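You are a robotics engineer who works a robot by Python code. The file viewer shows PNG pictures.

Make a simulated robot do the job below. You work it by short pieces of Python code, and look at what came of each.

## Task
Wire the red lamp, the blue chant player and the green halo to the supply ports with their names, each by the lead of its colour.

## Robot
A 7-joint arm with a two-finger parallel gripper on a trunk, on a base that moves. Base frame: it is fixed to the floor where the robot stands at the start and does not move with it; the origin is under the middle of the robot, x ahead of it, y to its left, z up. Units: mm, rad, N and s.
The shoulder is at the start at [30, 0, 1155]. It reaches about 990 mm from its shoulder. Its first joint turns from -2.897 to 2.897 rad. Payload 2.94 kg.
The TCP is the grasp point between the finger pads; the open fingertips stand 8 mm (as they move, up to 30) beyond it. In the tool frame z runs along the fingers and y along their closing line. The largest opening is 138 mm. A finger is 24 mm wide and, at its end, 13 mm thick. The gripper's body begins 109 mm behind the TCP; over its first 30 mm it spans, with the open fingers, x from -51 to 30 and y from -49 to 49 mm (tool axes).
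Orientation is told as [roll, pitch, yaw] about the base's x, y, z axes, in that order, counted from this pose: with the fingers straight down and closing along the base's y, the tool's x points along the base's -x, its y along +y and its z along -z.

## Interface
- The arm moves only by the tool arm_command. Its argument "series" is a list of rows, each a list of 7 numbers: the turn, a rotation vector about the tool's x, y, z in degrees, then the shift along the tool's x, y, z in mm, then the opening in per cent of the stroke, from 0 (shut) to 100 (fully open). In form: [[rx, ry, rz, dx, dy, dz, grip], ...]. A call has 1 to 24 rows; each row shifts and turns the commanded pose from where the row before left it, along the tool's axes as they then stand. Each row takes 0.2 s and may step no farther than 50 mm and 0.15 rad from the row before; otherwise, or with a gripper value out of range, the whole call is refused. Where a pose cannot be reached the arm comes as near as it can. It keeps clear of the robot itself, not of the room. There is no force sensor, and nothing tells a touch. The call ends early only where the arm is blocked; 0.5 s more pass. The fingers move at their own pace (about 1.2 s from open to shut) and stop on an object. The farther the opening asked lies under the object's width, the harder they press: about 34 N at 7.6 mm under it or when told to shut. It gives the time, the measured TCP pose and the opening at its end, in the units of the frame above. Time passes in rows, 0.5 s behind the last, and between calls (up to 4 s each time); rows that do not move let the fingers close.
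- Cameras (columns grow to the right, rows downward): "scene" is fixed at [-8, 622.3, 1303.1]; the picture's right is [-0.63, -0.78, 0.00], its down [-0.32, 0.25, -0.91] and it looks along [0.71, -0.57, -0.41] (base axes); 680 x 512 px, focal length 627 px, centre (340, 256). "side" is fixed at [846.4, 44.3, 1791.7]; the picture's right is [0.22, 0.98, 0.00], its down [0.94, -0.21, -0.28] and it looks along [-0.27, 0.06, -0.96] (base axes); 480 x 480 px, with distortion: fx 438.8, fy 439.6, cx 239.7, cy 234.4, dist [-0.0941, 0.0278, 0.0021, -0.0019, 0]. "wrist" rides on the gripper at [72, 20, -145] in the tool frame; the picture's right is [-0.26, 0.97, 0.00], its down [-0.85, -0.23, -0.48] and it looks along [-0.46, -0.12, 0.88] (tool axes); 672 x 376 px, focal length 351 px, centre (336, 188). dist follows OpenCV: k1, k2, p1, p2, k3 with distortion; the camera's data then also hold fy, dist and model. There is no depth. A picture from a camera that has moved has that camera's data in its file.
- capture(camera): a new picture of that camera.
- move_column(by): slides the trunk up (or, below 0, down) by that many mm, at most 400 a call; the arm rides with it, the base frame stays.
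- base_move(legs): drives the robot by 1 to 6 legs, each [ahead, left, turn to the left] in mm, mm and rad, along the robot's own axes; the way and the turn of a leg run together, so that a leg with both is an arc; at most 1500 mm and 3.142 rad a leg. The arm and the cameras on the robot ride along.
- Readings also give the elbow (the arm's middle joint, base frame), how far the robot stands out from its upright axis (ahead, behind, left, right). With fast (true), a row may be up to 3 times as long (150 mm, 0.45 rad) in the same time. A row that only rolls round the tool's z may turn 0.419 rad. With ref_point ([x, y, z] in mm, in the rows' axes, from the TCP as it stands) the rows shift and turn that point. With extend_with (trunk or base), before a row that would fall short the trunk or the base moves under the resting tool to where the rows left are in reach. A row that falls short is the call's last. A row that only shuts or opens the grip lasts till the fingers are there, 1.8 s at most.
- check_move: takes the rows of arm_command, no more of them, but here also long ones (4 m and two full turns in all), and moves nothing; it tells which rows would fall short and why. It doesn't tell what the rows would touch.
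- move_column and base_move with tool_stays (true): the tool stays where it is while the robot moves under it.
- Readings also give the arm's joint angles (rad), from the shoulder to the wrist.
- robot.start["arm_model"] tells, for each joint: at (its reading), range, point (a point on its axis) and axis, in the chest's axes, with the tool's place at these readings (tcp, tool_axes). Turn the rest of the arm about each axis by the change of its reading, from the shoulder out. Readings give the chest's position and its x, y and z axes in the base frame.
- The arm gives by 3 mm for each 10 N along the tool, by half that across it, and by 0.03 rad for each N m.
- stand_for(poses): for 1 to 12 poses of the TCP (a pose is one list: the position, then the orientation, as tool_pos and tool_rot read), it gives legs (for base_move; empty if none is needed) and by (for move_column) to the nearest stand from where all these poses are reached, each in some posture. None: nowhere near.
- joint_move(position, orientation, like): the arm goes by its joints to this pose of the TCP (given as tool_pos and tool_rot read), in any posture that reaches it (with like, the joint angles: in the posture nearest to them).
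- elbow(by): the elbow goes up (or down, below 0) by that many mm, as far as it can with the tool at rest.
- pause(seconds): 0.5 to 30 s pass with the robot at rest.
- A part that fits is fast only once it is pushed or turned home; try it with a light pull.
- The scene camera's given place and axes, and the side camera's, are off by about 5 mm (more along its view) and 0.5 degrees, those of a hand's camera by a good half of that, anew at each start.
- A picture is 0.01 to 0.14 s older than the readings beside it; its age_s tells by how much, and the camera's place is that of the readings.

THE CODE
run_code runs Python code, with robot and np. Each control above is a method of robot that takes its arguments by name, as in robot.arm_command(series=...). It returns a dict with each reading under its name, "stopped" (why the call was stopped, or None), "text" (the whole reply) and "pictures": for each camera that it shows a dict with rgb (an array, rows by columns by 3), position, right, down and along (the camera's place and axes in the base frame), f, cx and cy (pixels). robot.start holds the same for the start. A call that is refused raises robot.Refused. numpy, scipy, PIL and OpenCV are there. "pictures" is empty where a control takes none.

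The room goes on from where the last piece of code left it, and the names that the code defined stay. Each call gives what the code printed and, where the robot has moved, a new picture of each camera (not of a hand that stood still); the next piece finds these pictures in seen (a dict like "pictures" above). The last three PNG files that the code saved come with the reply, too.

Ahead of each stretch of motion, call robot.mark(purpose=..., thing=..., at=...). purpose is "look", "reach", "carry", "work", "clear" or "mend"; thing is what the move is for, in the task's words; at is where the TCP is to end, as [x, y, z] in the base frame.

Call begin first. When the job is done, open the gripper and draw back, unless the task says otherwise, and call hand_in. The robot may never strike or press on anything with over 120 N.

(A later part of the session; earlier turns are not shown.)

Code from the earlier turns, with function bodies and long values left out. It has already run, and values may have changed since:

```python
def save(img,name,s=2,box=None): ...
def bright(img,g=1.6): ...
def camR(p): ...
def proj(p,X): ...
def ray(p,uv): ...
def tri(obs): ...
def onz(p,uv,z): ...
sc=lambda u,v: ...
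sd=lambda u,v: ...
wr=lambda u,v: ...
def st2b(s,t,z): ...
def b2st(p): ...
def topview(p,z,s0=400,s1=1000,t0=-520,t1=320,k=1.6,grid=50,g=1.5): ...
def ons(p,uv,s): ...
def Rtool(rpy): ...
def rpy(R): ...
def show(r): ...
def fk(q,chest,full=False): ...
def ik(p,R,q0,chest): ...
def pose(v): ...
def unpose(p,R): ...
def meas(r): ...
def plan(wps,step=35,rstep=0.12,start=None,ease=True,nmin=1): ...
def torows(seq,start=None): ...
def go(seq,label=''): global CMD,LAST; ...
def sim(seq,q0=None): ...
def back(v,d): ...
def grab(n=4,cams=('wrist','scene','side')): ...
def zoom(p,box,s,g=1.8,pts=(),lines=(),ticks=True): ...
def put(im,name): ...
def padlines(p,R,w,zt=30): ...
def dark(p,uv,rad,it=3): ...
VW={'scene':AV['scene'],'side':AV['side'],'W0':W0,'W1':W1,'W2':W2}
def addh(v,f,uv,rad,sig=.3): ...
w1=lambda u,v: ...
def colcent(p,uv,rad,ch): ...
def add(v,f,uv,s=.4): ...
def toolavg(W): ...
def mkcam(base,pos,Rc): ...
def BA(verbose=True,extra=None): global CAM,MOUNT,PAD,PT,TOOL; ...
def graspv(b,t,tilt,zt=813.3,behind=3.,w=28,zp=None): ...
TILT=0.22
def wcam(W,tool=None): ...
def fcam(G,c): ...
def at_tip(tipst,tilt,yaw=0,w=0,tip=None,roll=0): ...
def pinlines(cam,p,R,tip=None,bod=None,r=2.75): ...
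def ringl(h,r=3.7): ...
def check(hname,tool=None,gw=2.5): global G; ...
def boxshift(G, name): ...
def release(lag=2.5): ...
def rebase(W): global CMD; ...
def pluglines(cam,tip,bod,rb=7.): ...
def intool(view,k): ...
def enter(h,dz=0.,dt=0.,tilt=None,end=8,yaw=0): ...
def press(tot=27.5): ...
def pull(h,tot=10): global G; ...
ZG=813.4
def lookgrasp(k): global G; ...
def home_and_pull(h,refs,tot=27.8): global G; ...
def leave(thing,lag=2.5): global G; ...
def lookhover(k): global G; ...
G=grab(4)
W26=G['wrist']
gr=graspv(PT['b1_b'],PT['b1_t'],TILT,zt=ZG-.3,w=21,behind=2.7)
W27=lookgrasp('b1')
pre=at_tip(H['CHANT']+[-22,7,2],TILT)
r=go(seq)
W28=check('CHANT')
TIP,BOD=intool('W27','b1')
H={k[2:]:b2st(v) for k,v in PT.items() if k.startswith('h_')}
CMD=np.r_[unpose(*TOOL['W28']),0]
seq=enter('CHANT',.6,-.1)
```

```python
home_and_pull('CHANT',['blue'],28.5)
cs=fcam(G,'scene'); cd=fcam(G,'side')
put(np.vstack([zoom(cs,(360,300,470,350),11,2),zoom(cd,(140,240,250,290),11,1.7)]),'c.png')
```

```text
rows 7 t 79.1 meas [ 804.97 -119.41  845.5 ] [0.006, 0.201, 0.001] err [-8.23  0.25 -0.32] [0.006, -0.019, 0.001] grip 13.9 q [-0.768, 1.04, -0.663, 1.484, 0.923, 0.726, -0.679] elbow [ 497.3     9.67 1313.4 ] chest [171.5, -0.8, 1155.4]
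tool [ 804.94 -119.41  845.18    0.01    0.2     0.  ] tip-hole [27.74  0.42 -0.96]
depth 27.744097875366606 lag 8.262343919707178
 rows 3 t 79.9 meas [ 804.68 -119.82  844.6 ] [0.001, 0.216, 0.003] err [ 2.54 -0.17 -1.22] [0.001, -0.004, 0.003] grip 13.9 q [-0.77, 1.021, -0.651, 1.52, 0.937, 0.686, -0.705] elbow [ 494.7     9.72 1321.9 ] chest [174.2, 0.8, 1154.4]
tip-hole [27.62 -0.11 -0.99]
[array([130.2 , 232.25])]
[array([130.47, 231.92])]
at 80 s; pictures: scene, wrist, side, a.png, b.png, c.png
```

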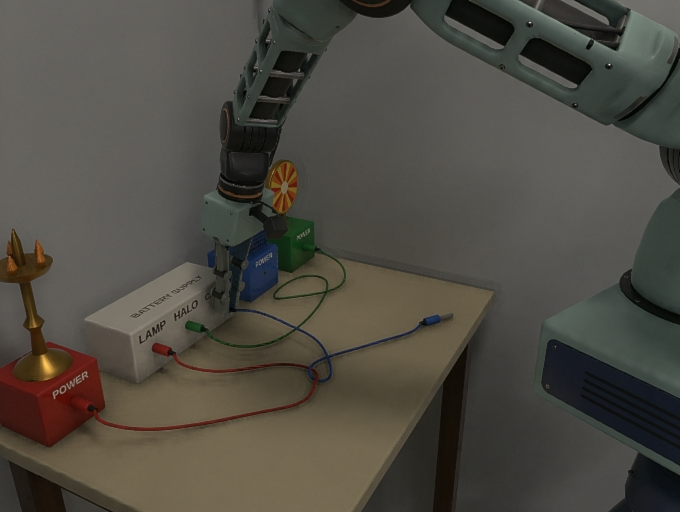

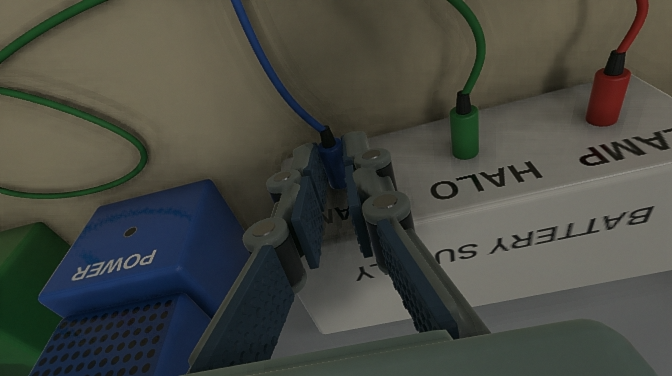

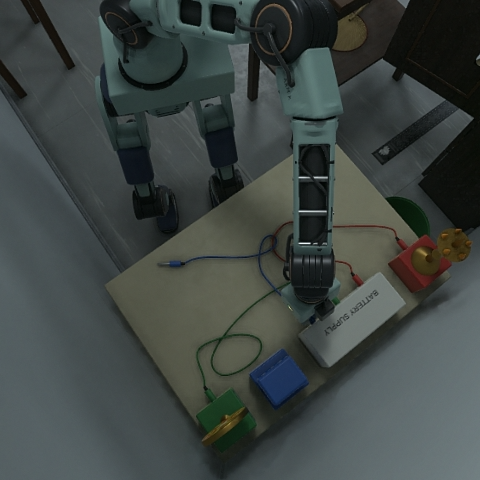

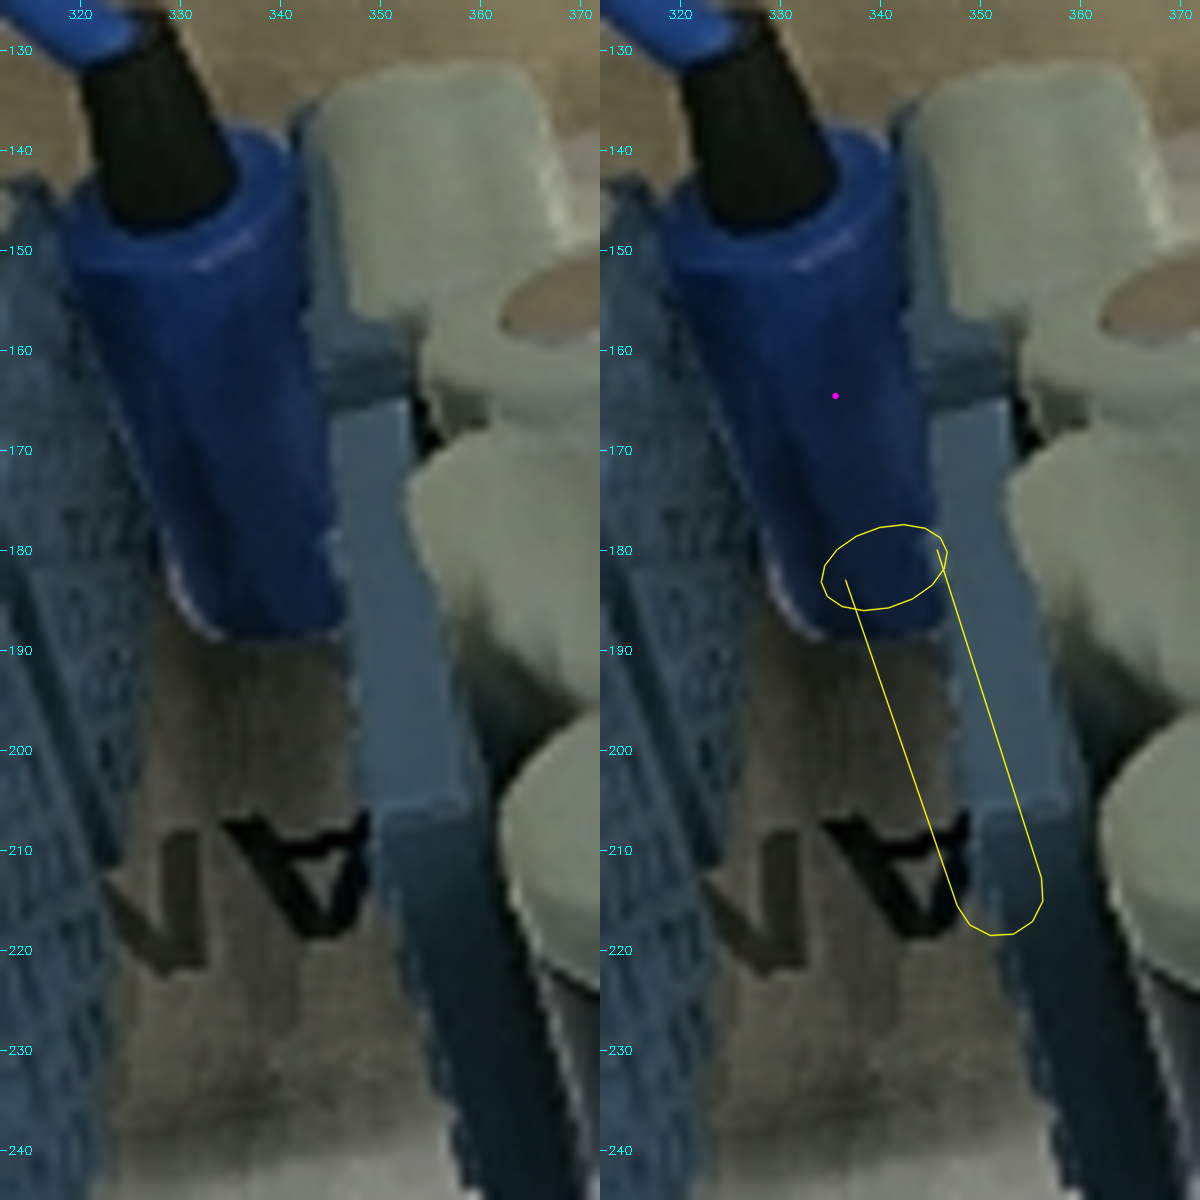

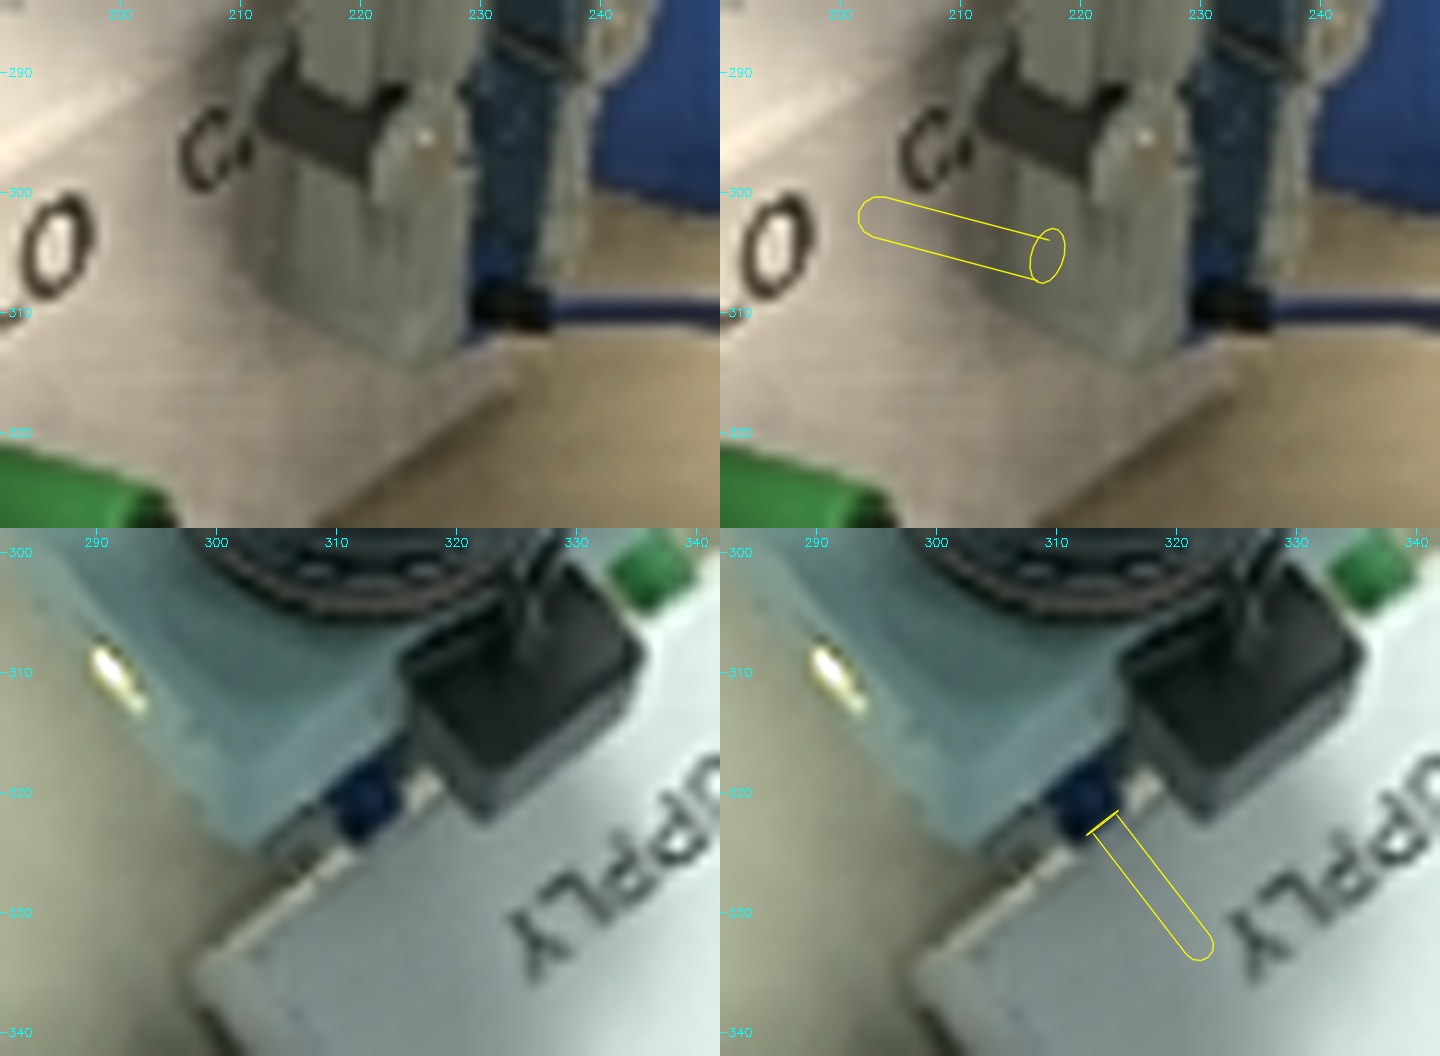

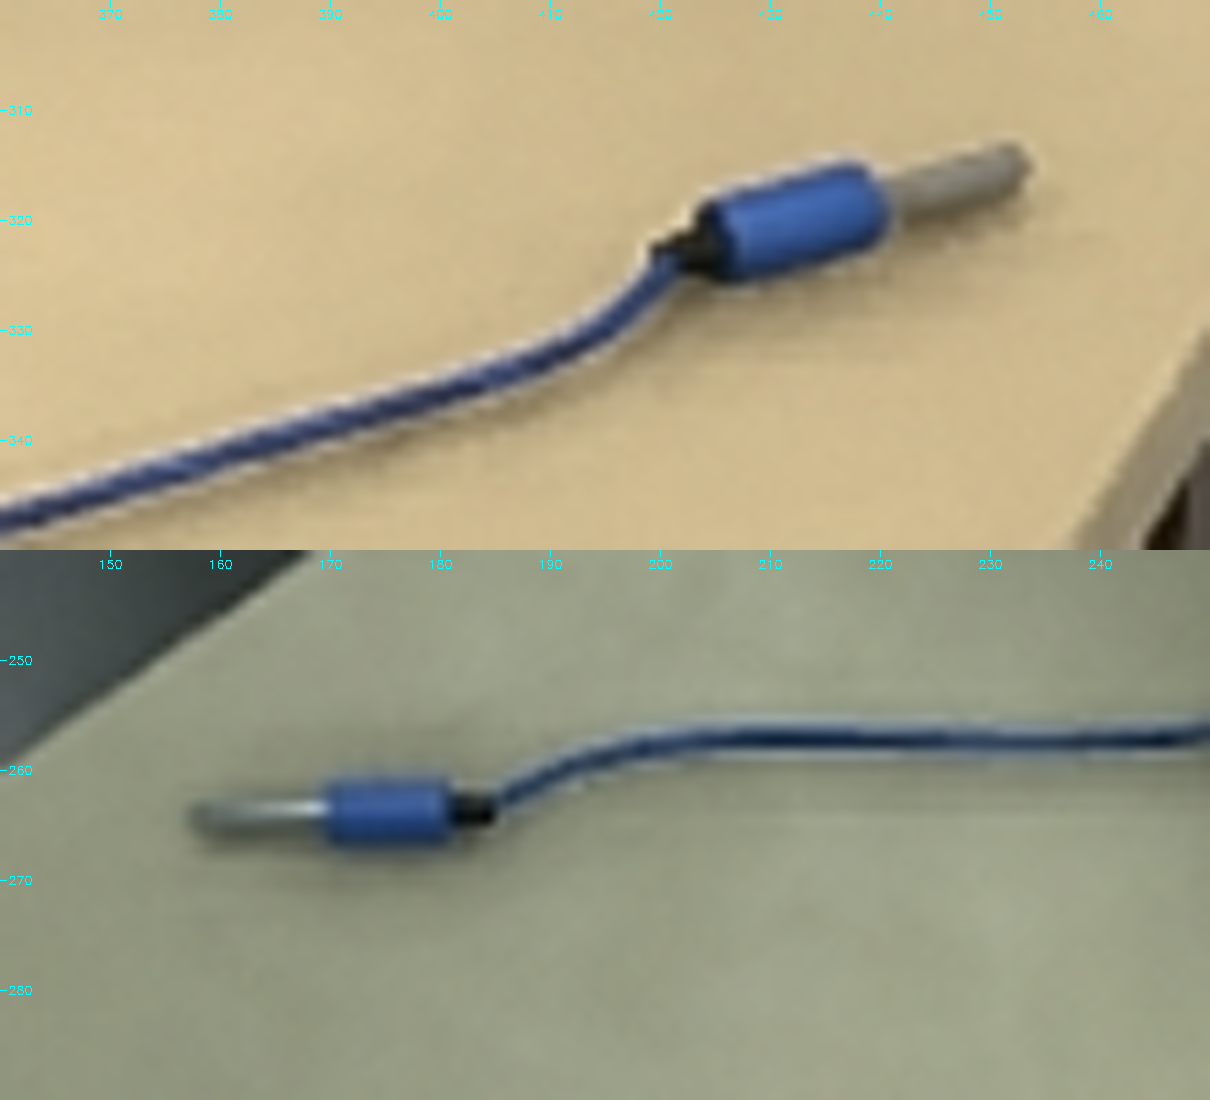

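```python
add('scene','b3_t',(451.9,315.0),.5); add('scene','b3_b',(431.9,320.2),.5); add('side','b3_t',(158.4,264.3),.5); add('side','b3_b',(175.3,263.8),.4)
BA(('b3',))
GR5=leave('blue lead')
gr=graspv(PT['b3_b'],PT['b3_t'],TILT,zt=ZG,w=28); pre=back(gr,26); print(gr)
seq=plan([[742,-138,899,0,TILT,-.3,28],[635,-212,890,0,TILT,-1.3,28],[545,-268,860,0,TILT,gr[5]+.06,28],pre],step=40,rstep=.14); print(len(seq)); sim(seq)
print(robot.check_move(series=torows(seq))['text'])
robot.mark(purpose='reach',thing='blue lead',at=list(map(float,pose(gr)[0])))
go(seq)
W30=lookhover('b3')
```

```text
cost 38.44727192960228 scene [  7.59  -4.32 -11.01  -1.48   0.33   3.41] side [ 0.08  0.97  0.65  0.99 -1.47 -3.54] 
mount [ 1.96  1.26 -3.51 -2.    0.25  1.16] [0.4  0.32 1.24 1.46 1.41 1.01] pad [11.95 14.47 28.98]
b3_b [ 526.83 -289.13  787.03] [0.81 0.84 1.36]
b3_t [ 503.95 -321.67  786.86] [0.96 1.1  1.76]
big [('scene', 'bA_b', [-0.8, -2.0])]
view corr {'W24': [-0.4, 0.4, -0.4, -0.2, 0.3, -0.3], 'W26': [0.2, -0.3, 0.2, -0.1, -0.2, -0.1], 'W27': [-0.3, -0.2, 0.1, 0.1, -0.0, 0.1], 'W28': [-0.0, -0.9, 0.0, 0.6, 0.0, 0.3]}
 rows 4 t 81.2 meas [ 794.03 -120.94  888.9 ] [-0.003, 0.213, 0.003] err [-0.79 -1.28 -0.84] [-0.003, -0.007, 0.003] grip 27.6 q [-0.805, 0.929, -0.695, 1.567, 0.873, 0.735, -0.672] elbow [ 476.55   13.65 1349.5 ] chest [173.3, 0.0, 1155.2]
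[ 531.94 -281.85  813.4     0.      0.22   -2.18   28.  ]
18
q [-0.93  1.14 -1.12  2.1   1.17  0.83  0.9 ] e 0.0 elbow [ 490.2    57.26 1292.94] wrist [ 569.36 -228.66 1104.22]
every row is in reach
 rows 18 t 85.3 meas [ 536.56 -275.85  838.2 ] [0.001, 0.219, -2.187] err [ 1.36  1.36 -0.57] [0.001, -0.001, -0.004] grip 27.6 q [-0.939, 1.133, -1.117, 2.098, 1.162, 0.834, 0.906] elbow [ 489.16   60.75 1291.7 ] chest [173.7, -0.2, 1153.9]
[ 536.15 -275.34  838.26    0.      0.22   -2.19]
pred [351.9 195.5] [337.17 149.79]
at 85 s; pictures: scene, wrist, side, b.png, a.png
```

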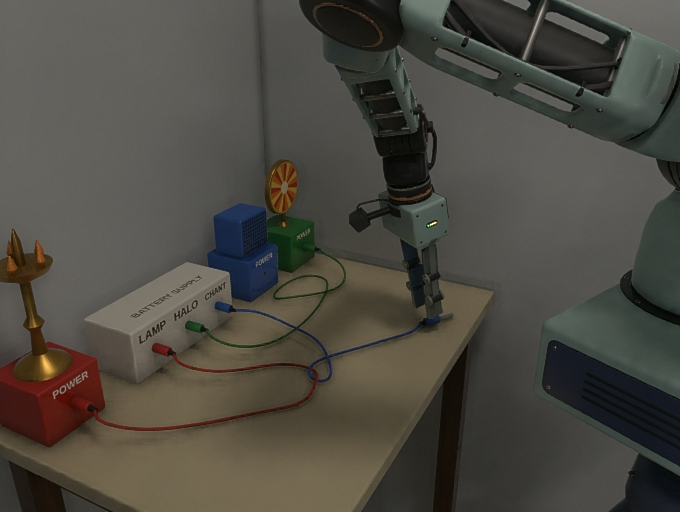

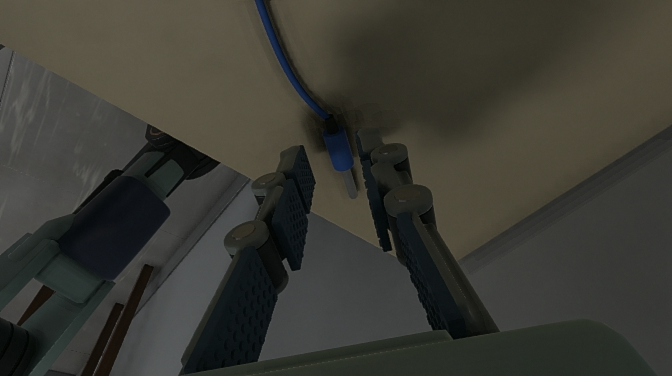

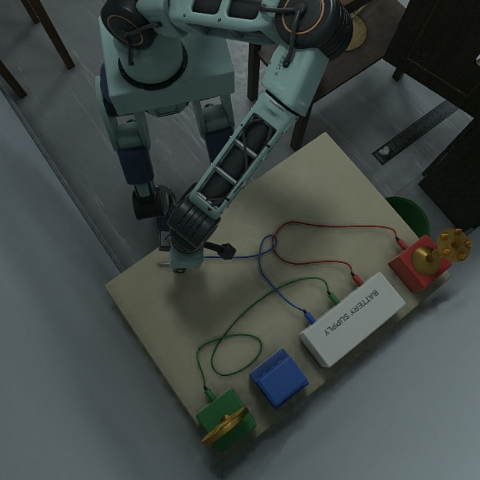

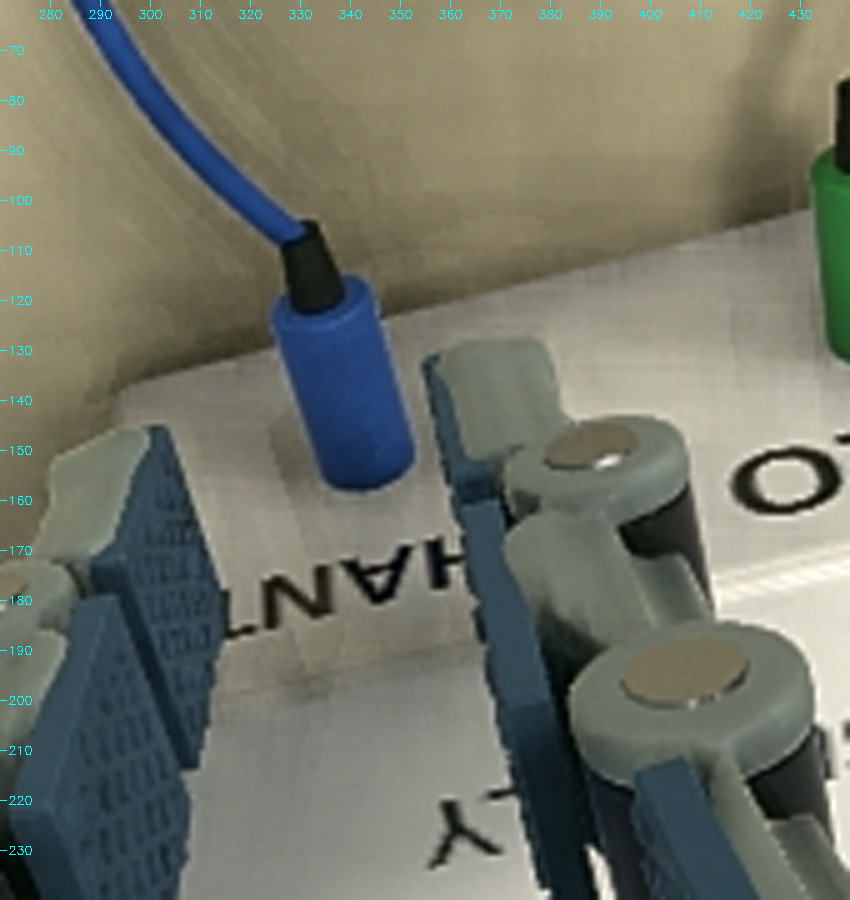

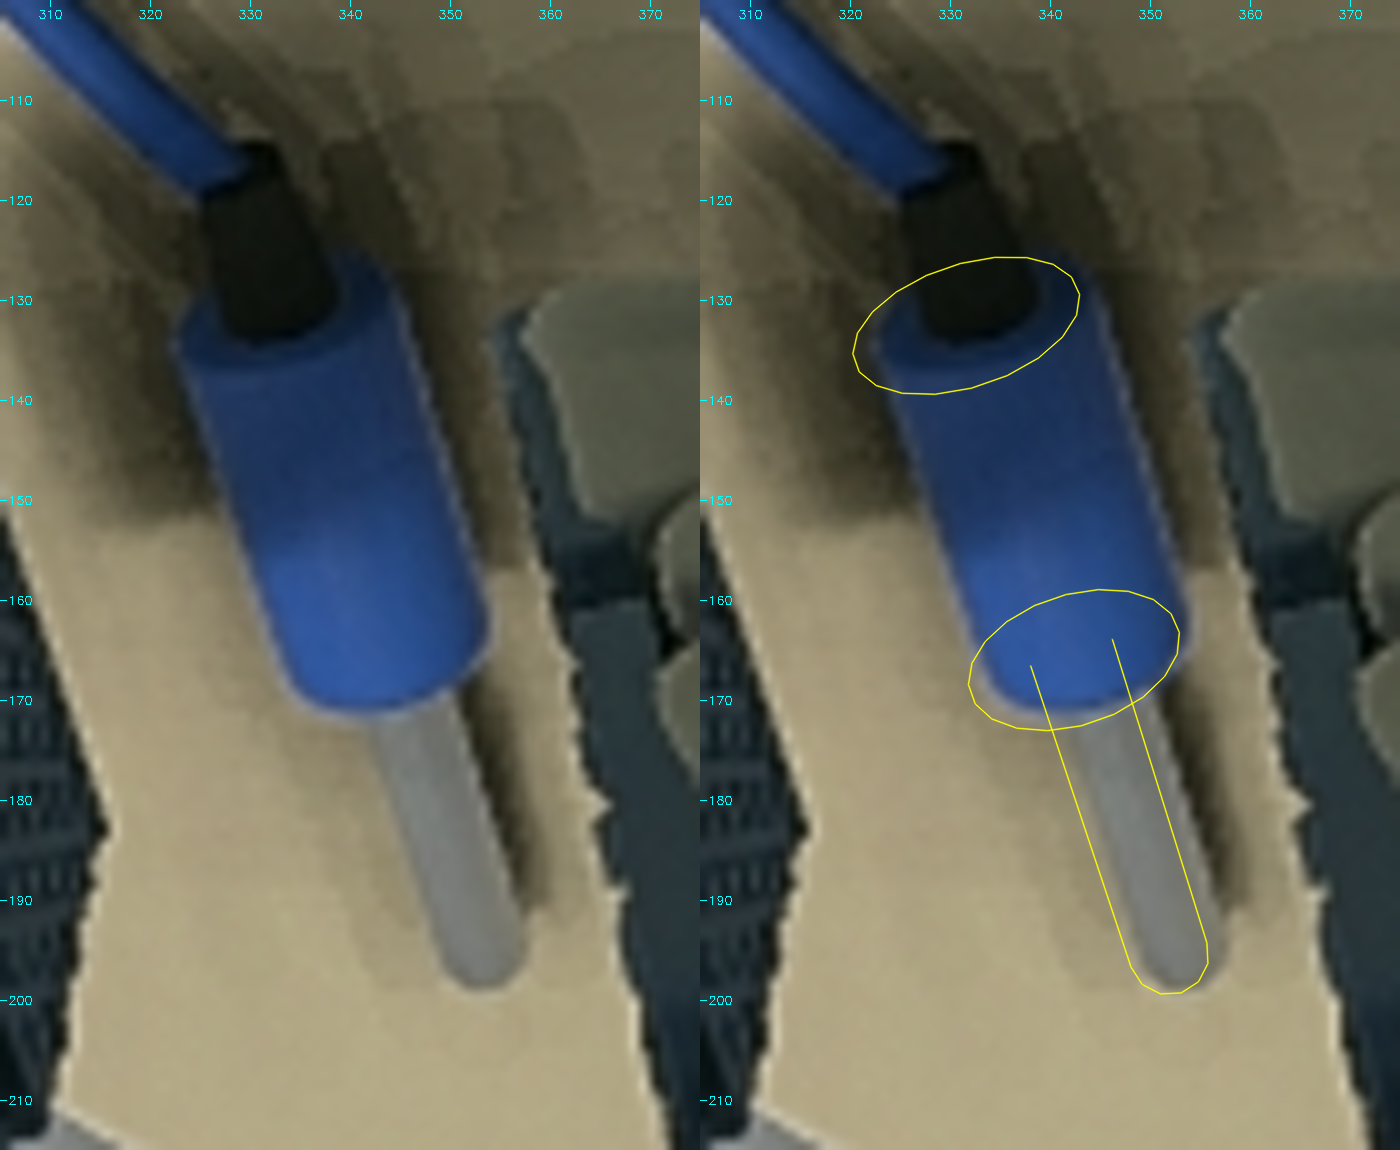

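```python
VW['W30']=W30
add('W30','b3_t',(353.3,195.0),.5); add('W30','b3_b',(338.6,148.4),.6)
BA(('b3',))
CMD=np.r_[unpose(*TOOL['W30']),28]
gr=graspv(PT['b3_b'],PT['b3_t'],TILT,zt=ZG,w=28,behind=2.9); print(CMD,gr)
go(plan([gr],step=12))
W31=lookgrasp('b3')
```

```text
cost 39.41548596193702 scene [  7.73  -4.46 -11.12  -1.53   0.44   3.54] side [ 0.14  0.97  0.63  1.03 -1.46 -3.13] 
mount [ 1.94  1.22 -3.51 -1.95  0.21  1.23] [0.4  0.32 1.23 1.46 1.4  1.01] pad [11.95 14.47 28.92]
b3_b [ 527.46 -289.24  787.01] [0.52 0.58 1.35]
b3_t [ 504.29 -322.19  786.75] [0.53 0.85 1.59]
big []
view corr {'W26': [0.3, -0.3, 0.1, -0.1, -0.2, -0.1], 'W27': [-0.3, -0.2, 0.1, 0.1, -0.0, 0.1], 'W28': [-0.0, -0.9, 0.0, 0.6, 0.0, 0.3], 'W30': [-0.4, -0.1, 0.1, 0.2, -0.1, 0.1]}
[ 535.78 -275.27  838.38    0.      0.22   -2.19   28.  ] [ 532.53 -282.04  813.4     0.      0.22   -2.18   28.  ]
 rows 4 t 86.5 meas [ 532.77 -282.49  813.2 ] [0.001, 0.219, -2.187] err [ 0.25 -0.45 -0.2 ] [0.001, -0.001, -0.003] grip 27.6 q [-0.894, 1.182, -1.063, 2.086, 1.236, 0.799, 0.855] elbow [ 500.77   49.87 1277.2 ] chest [173.5, -0.4, 1156.8]
[ 532.51 -282.16  813.25    0.      0.22   -2.19]
pred [352.17 213.44] [335.45 163.94]
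at 87 s; pictures: scene, wrist, side, a.png
```

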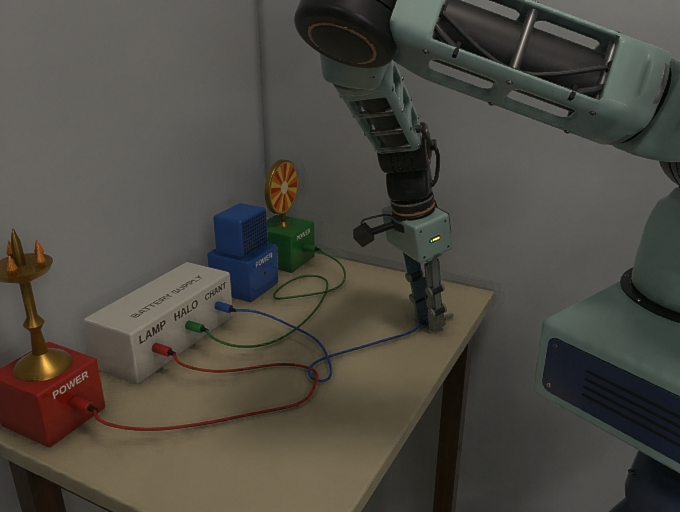

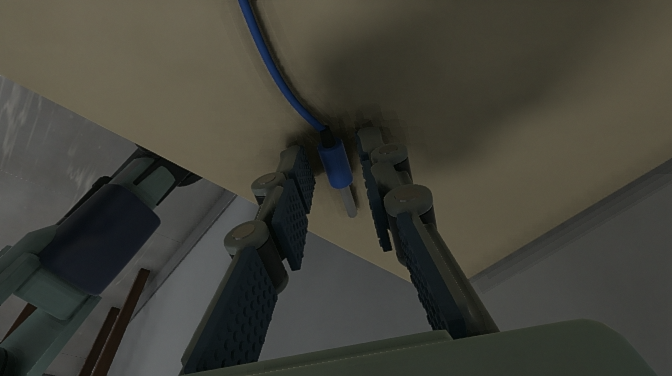

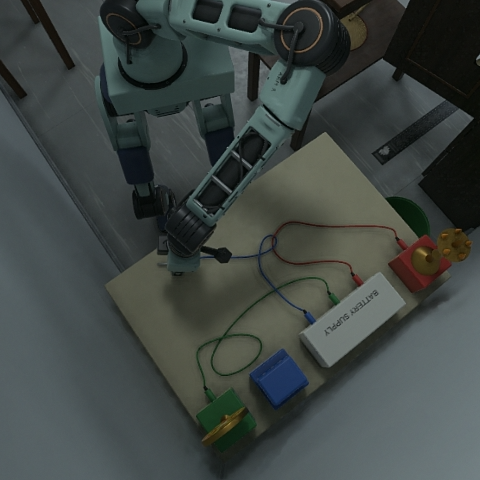

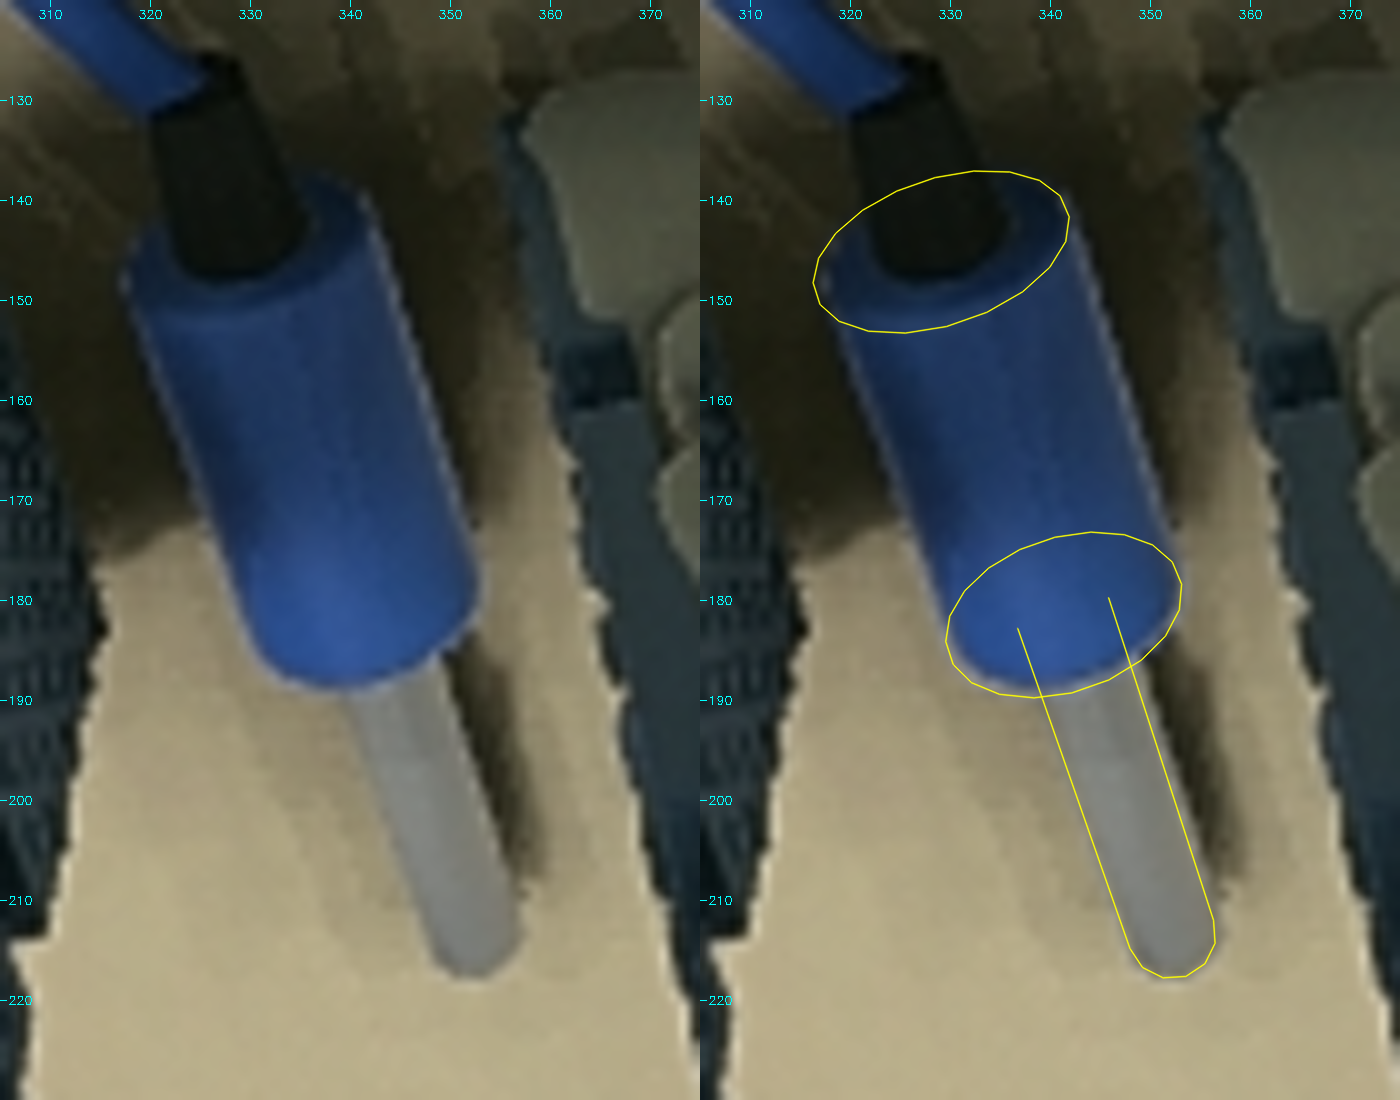

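```python
VW['W31']=W31
add('W31','b3_t',(352.5,213.4),.5); add('W31','b3_b',(335.9,163.1),.6)
BA(('h_b','b3'))
TIP,BOD=intool('W31','b3')
CMD=np.r_[unpose(*TOOL['W31']),0]
r=go([CMD.copy()])
assert 12<r['grip_width']<16
H={k[2:]:b2st(v) for k,v in PT.items() if k.startswith('h_')}
pre=at_tip(H['blue']+[-22,7,2],TILT); print(pre)
seq=plan([CMD+[6,2,28,0,0,.12,0],[625,-262,858,0,TILT,-1.2,0],[718,-248,856,0,TILT,-.2,0],pre],step=30,rstep=.135); print(len(seq)); sim(seq)
print(robot.check_move(series=torows(seq))['text'])
robot.mark(purpose='carry',thing='blue lead',at=list(map(float,pose(pre)[0])))
r=go(seq)
W32=check('blue')
put(topview(fcam(G,'side'),783,450,900,-470,230,2),'c.png')
```

```text
cost 39.76034734710734 scene [  7.76  -4.5  -11.16  -1.55   0.48   3.57] side [ 0.14  0.98  0.58  1.04 -1.47 -3.05] 
mount [ 1.93  1.2  -3.5  -1.97  0.17  1.25] [0.4  0.31 1.23 1.46 1.4  1.01] pad [11.94 14.47 28.92]
b3_b [ 527.66 -289.19  786.98] [0.42 0.5  1.35]
b3_t [ 504.35 -322.23  786.81] [0.44 0.81 1.55]
h_blue [ 825.63 -254.44  819.64] [0.37 0.38 1.29]
big []
view corr {'W27': [-0.2, -0.2, 0.1, 0.1, -0.0, 0.1], 'W28': [-0.0, -0.9, 0.0, 0.6, 0.0, 0.3], 'W30': [-0.3, -0.1, 0.1, 0.1, -0.1, 0.1], 'W31': [-0.2, -0.1, 0.1, 0.0, 0.0, -0.0]}
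in tool [-41.95   0.32  36.48] [-2.52  0.22 27.53] [ 532.34 -282.16  813.3     0.      0.22   -2.19]
 rows 1 t 87.3 meas [ 532.81 -282.39  813.3 ] [0.0, 0.218, -2.18] err [ 0.47 -0.23 -0.  ] [-0.001, -0.001, 0.008] grip 14.1 q [-0.894, 1.18, -1.061, 2.087, 1.237, 0.796, 0.848] elbow [ 501.61   50.04 1277.6 ] chest [173.5, -0.4, 1156.8]
[ 754.73 -247.44  848.09    0.      0.22    0.      0.  ]
18
q [-0.55  0.97 -0.65  1.63  1.03  0.68 -1.05] e 0.0 elbow [ 499.14  -59.16 1336.44] wrist [ 695.38 -247.42 1113.53]
every row is in reach
 rows 18 t 91.4 meas [ 755.03 -245.25  846.6 ] [-0.0, 0.221, 0.005] err [ 0.3   2.19 -1.49] [-0.0, 0.001, 0.005] grip 14.1 q [-0.545, 0.963, -0.639, 1.632, 1.012, 0.677, -1.044] elbow [ 497.08  -61.67 1338.6 ] chest [172.4, 0.0, 1154.9]
tool [ 755.2  -245.42  847.08    0.      0.22    0.01] tip-hole [-21.48   9.34   1.08]
at 91 s; pictures: scene, wrist, side, a.png, b.png, c.png
```

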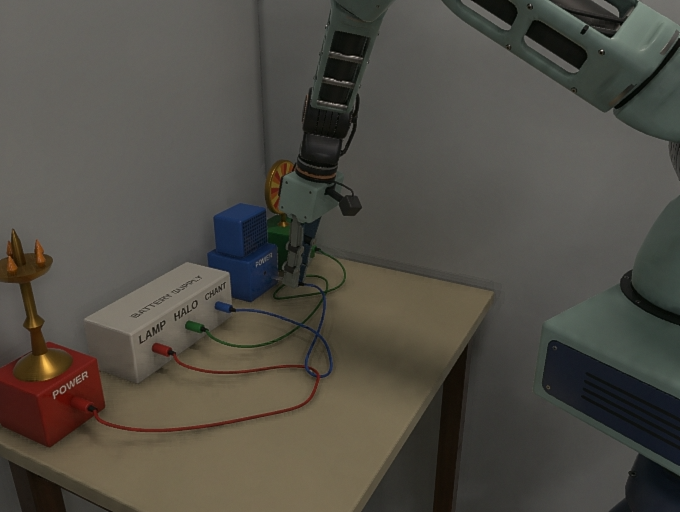

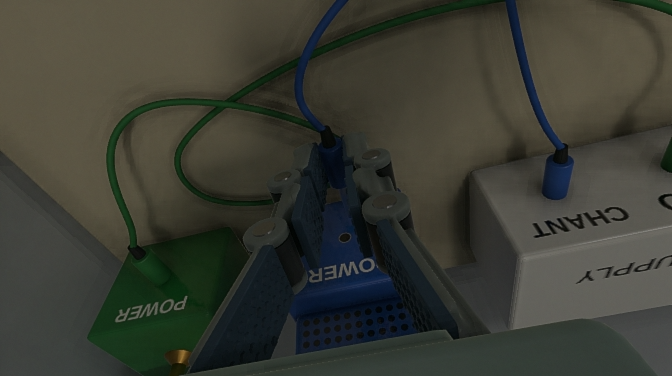

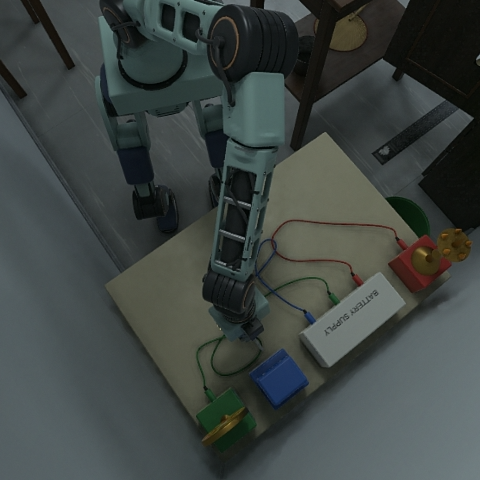

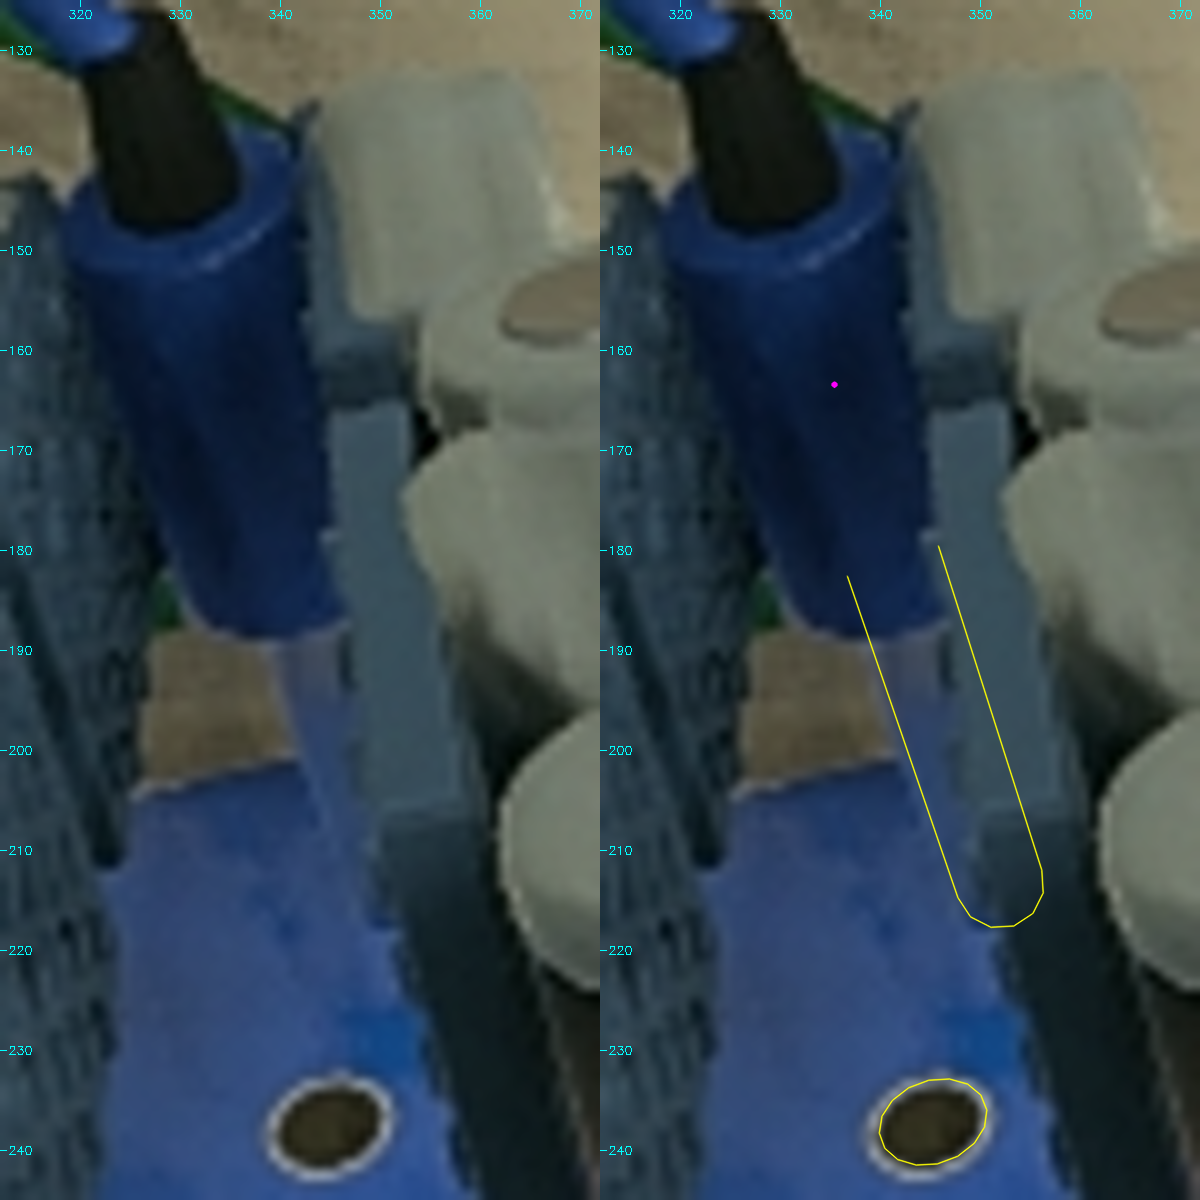

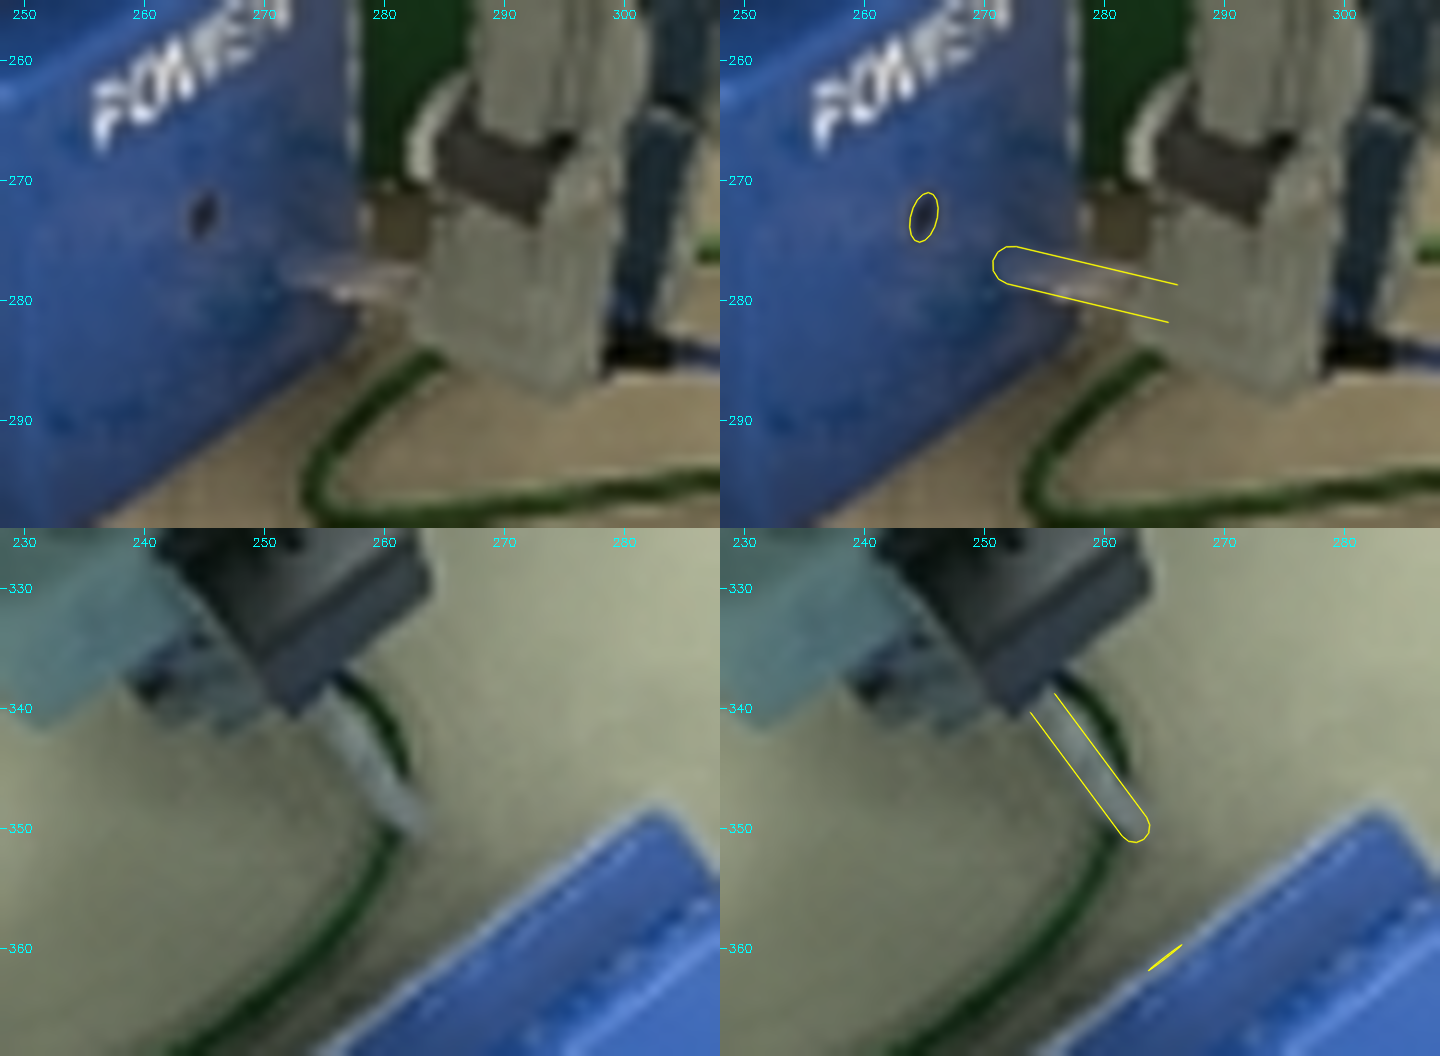

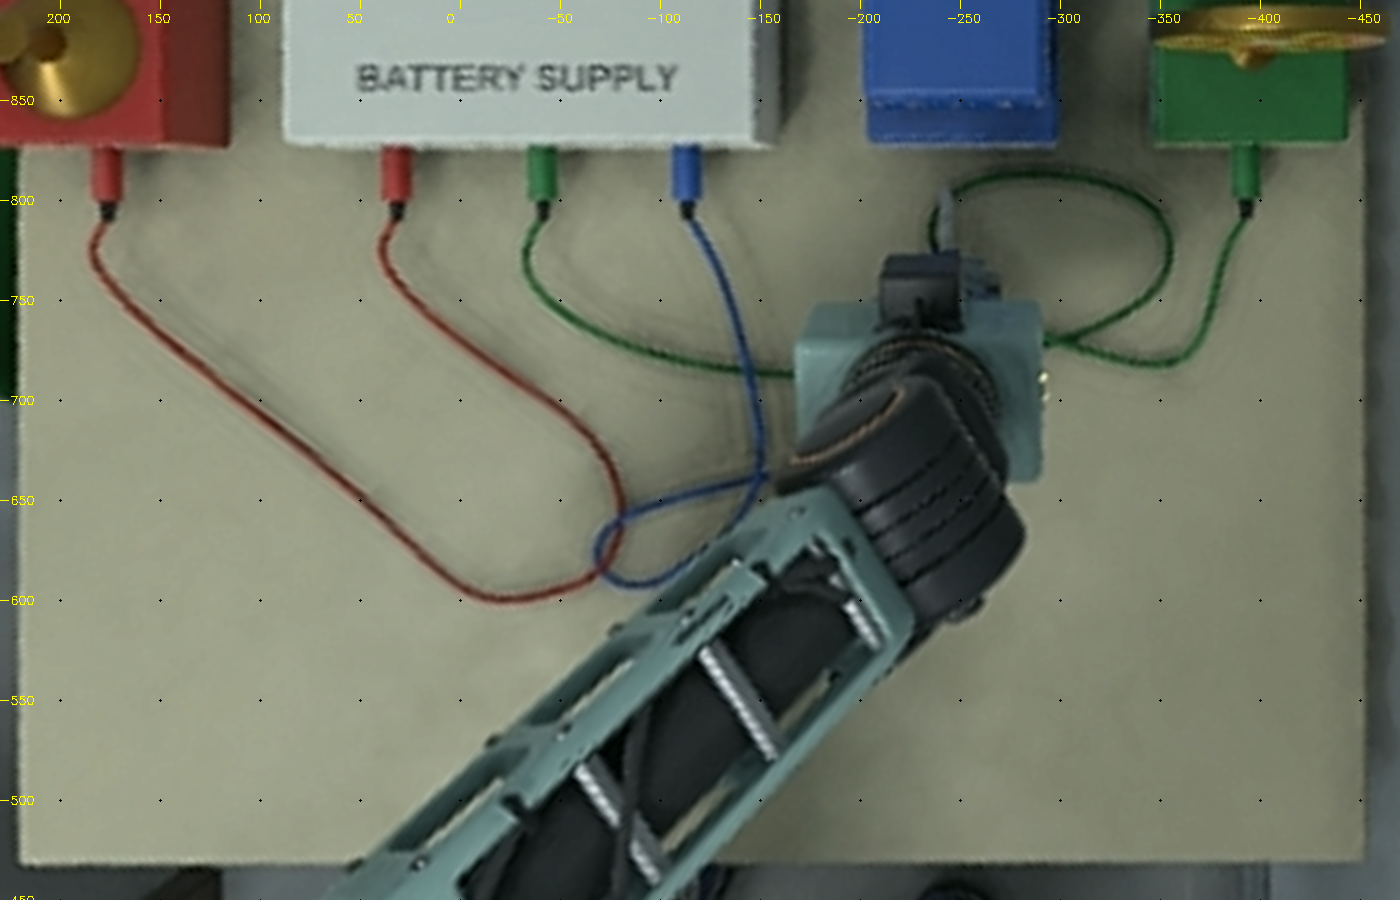

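```python
VW['W32']=W32
addh('W32','h_blue',proj(wcam(W32),PT['h_blue']),7.5)
BA('h_b')
TIP,BOD=intool('W31','b3')
H={k[2:]:b2st(v) for k,v in PT.items() if k.startswith('h_')}
CMD=np.r_[unpose(*TOOL['W32']),0]; print(CMD, b2st(TOOL['W32'][0]+TOOL['W32'][1]@TIP)-H['blue'])
seq=enter('blue',.4,.1)
robot.mark(purpose='work',thing='blue lead',at=list(map(float,pose(at_tip(H['blue']+[27.5,0,0],TILT))[0])))
go(seq)
W33=check('blue')
```

```text
W32 h_blue [345.3  237.16] [345.03 237.71]
cost 39.98116718124833 scene [  7.77  -4.5  -11.2   -1.64   0.47   3.52] side [ 0.14  0.98  0.59  1.05 -1.46 -3.07] 
mount [ 1.92  1.23 -3.52 -1.93  0.29  1.25] [0.4  0.31 1.23 1.46 1.37 1.  ] pad [11.94 14.47 28.88]
h_blue [ 825.66 -254.51  819.7 ] [0.36 0.34 1.28]
big []
view corr {'W28': [-0.0, -0.9, 0.1, 0.6, 0.0, 0.3], 'W30': [-0.3, -0.1, 0.1, 0.1, -0.1, 0.1], 'W31': [-0.2, -0.1, 0.1, 0.0, 0.0, -0.0], 'W32': [-0.2, 0.1, -0.2, -0.1, 0.1, -0.1]}
in tool [-41.95   0.32  36.44] [-2.52  0.22 27.48] [ 532.34 -282.16  813.31    0.      0.22   -2.19]
[ 755.06 -245.27  846.9     0.      0.22    0.01    0.  ] [-21.66   9.56   0.87]
 rows 7 t 93.0 meas [ 784.07 -254.73  846.8 ] [-0.003, 0.218, 0.001] err [-0.7  -0.32  0.29] [-0.003, -0.002, 0.001] grip 14.1 q [-0.527, 1.031, -0.656, 1.489, 0.97, 0.742, -0.951] elbow [ 508.33  -69.89 1317.2 ] chest [172.4, 0.3, 1154.8]
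tool [ 784.22 -254.52  847.47   -0.      0.22    0.  ] tip-hole [ 7.37 -0.1   1.21]
at 93 s; pictures: scene, wrist, side, a.png, b.png
```

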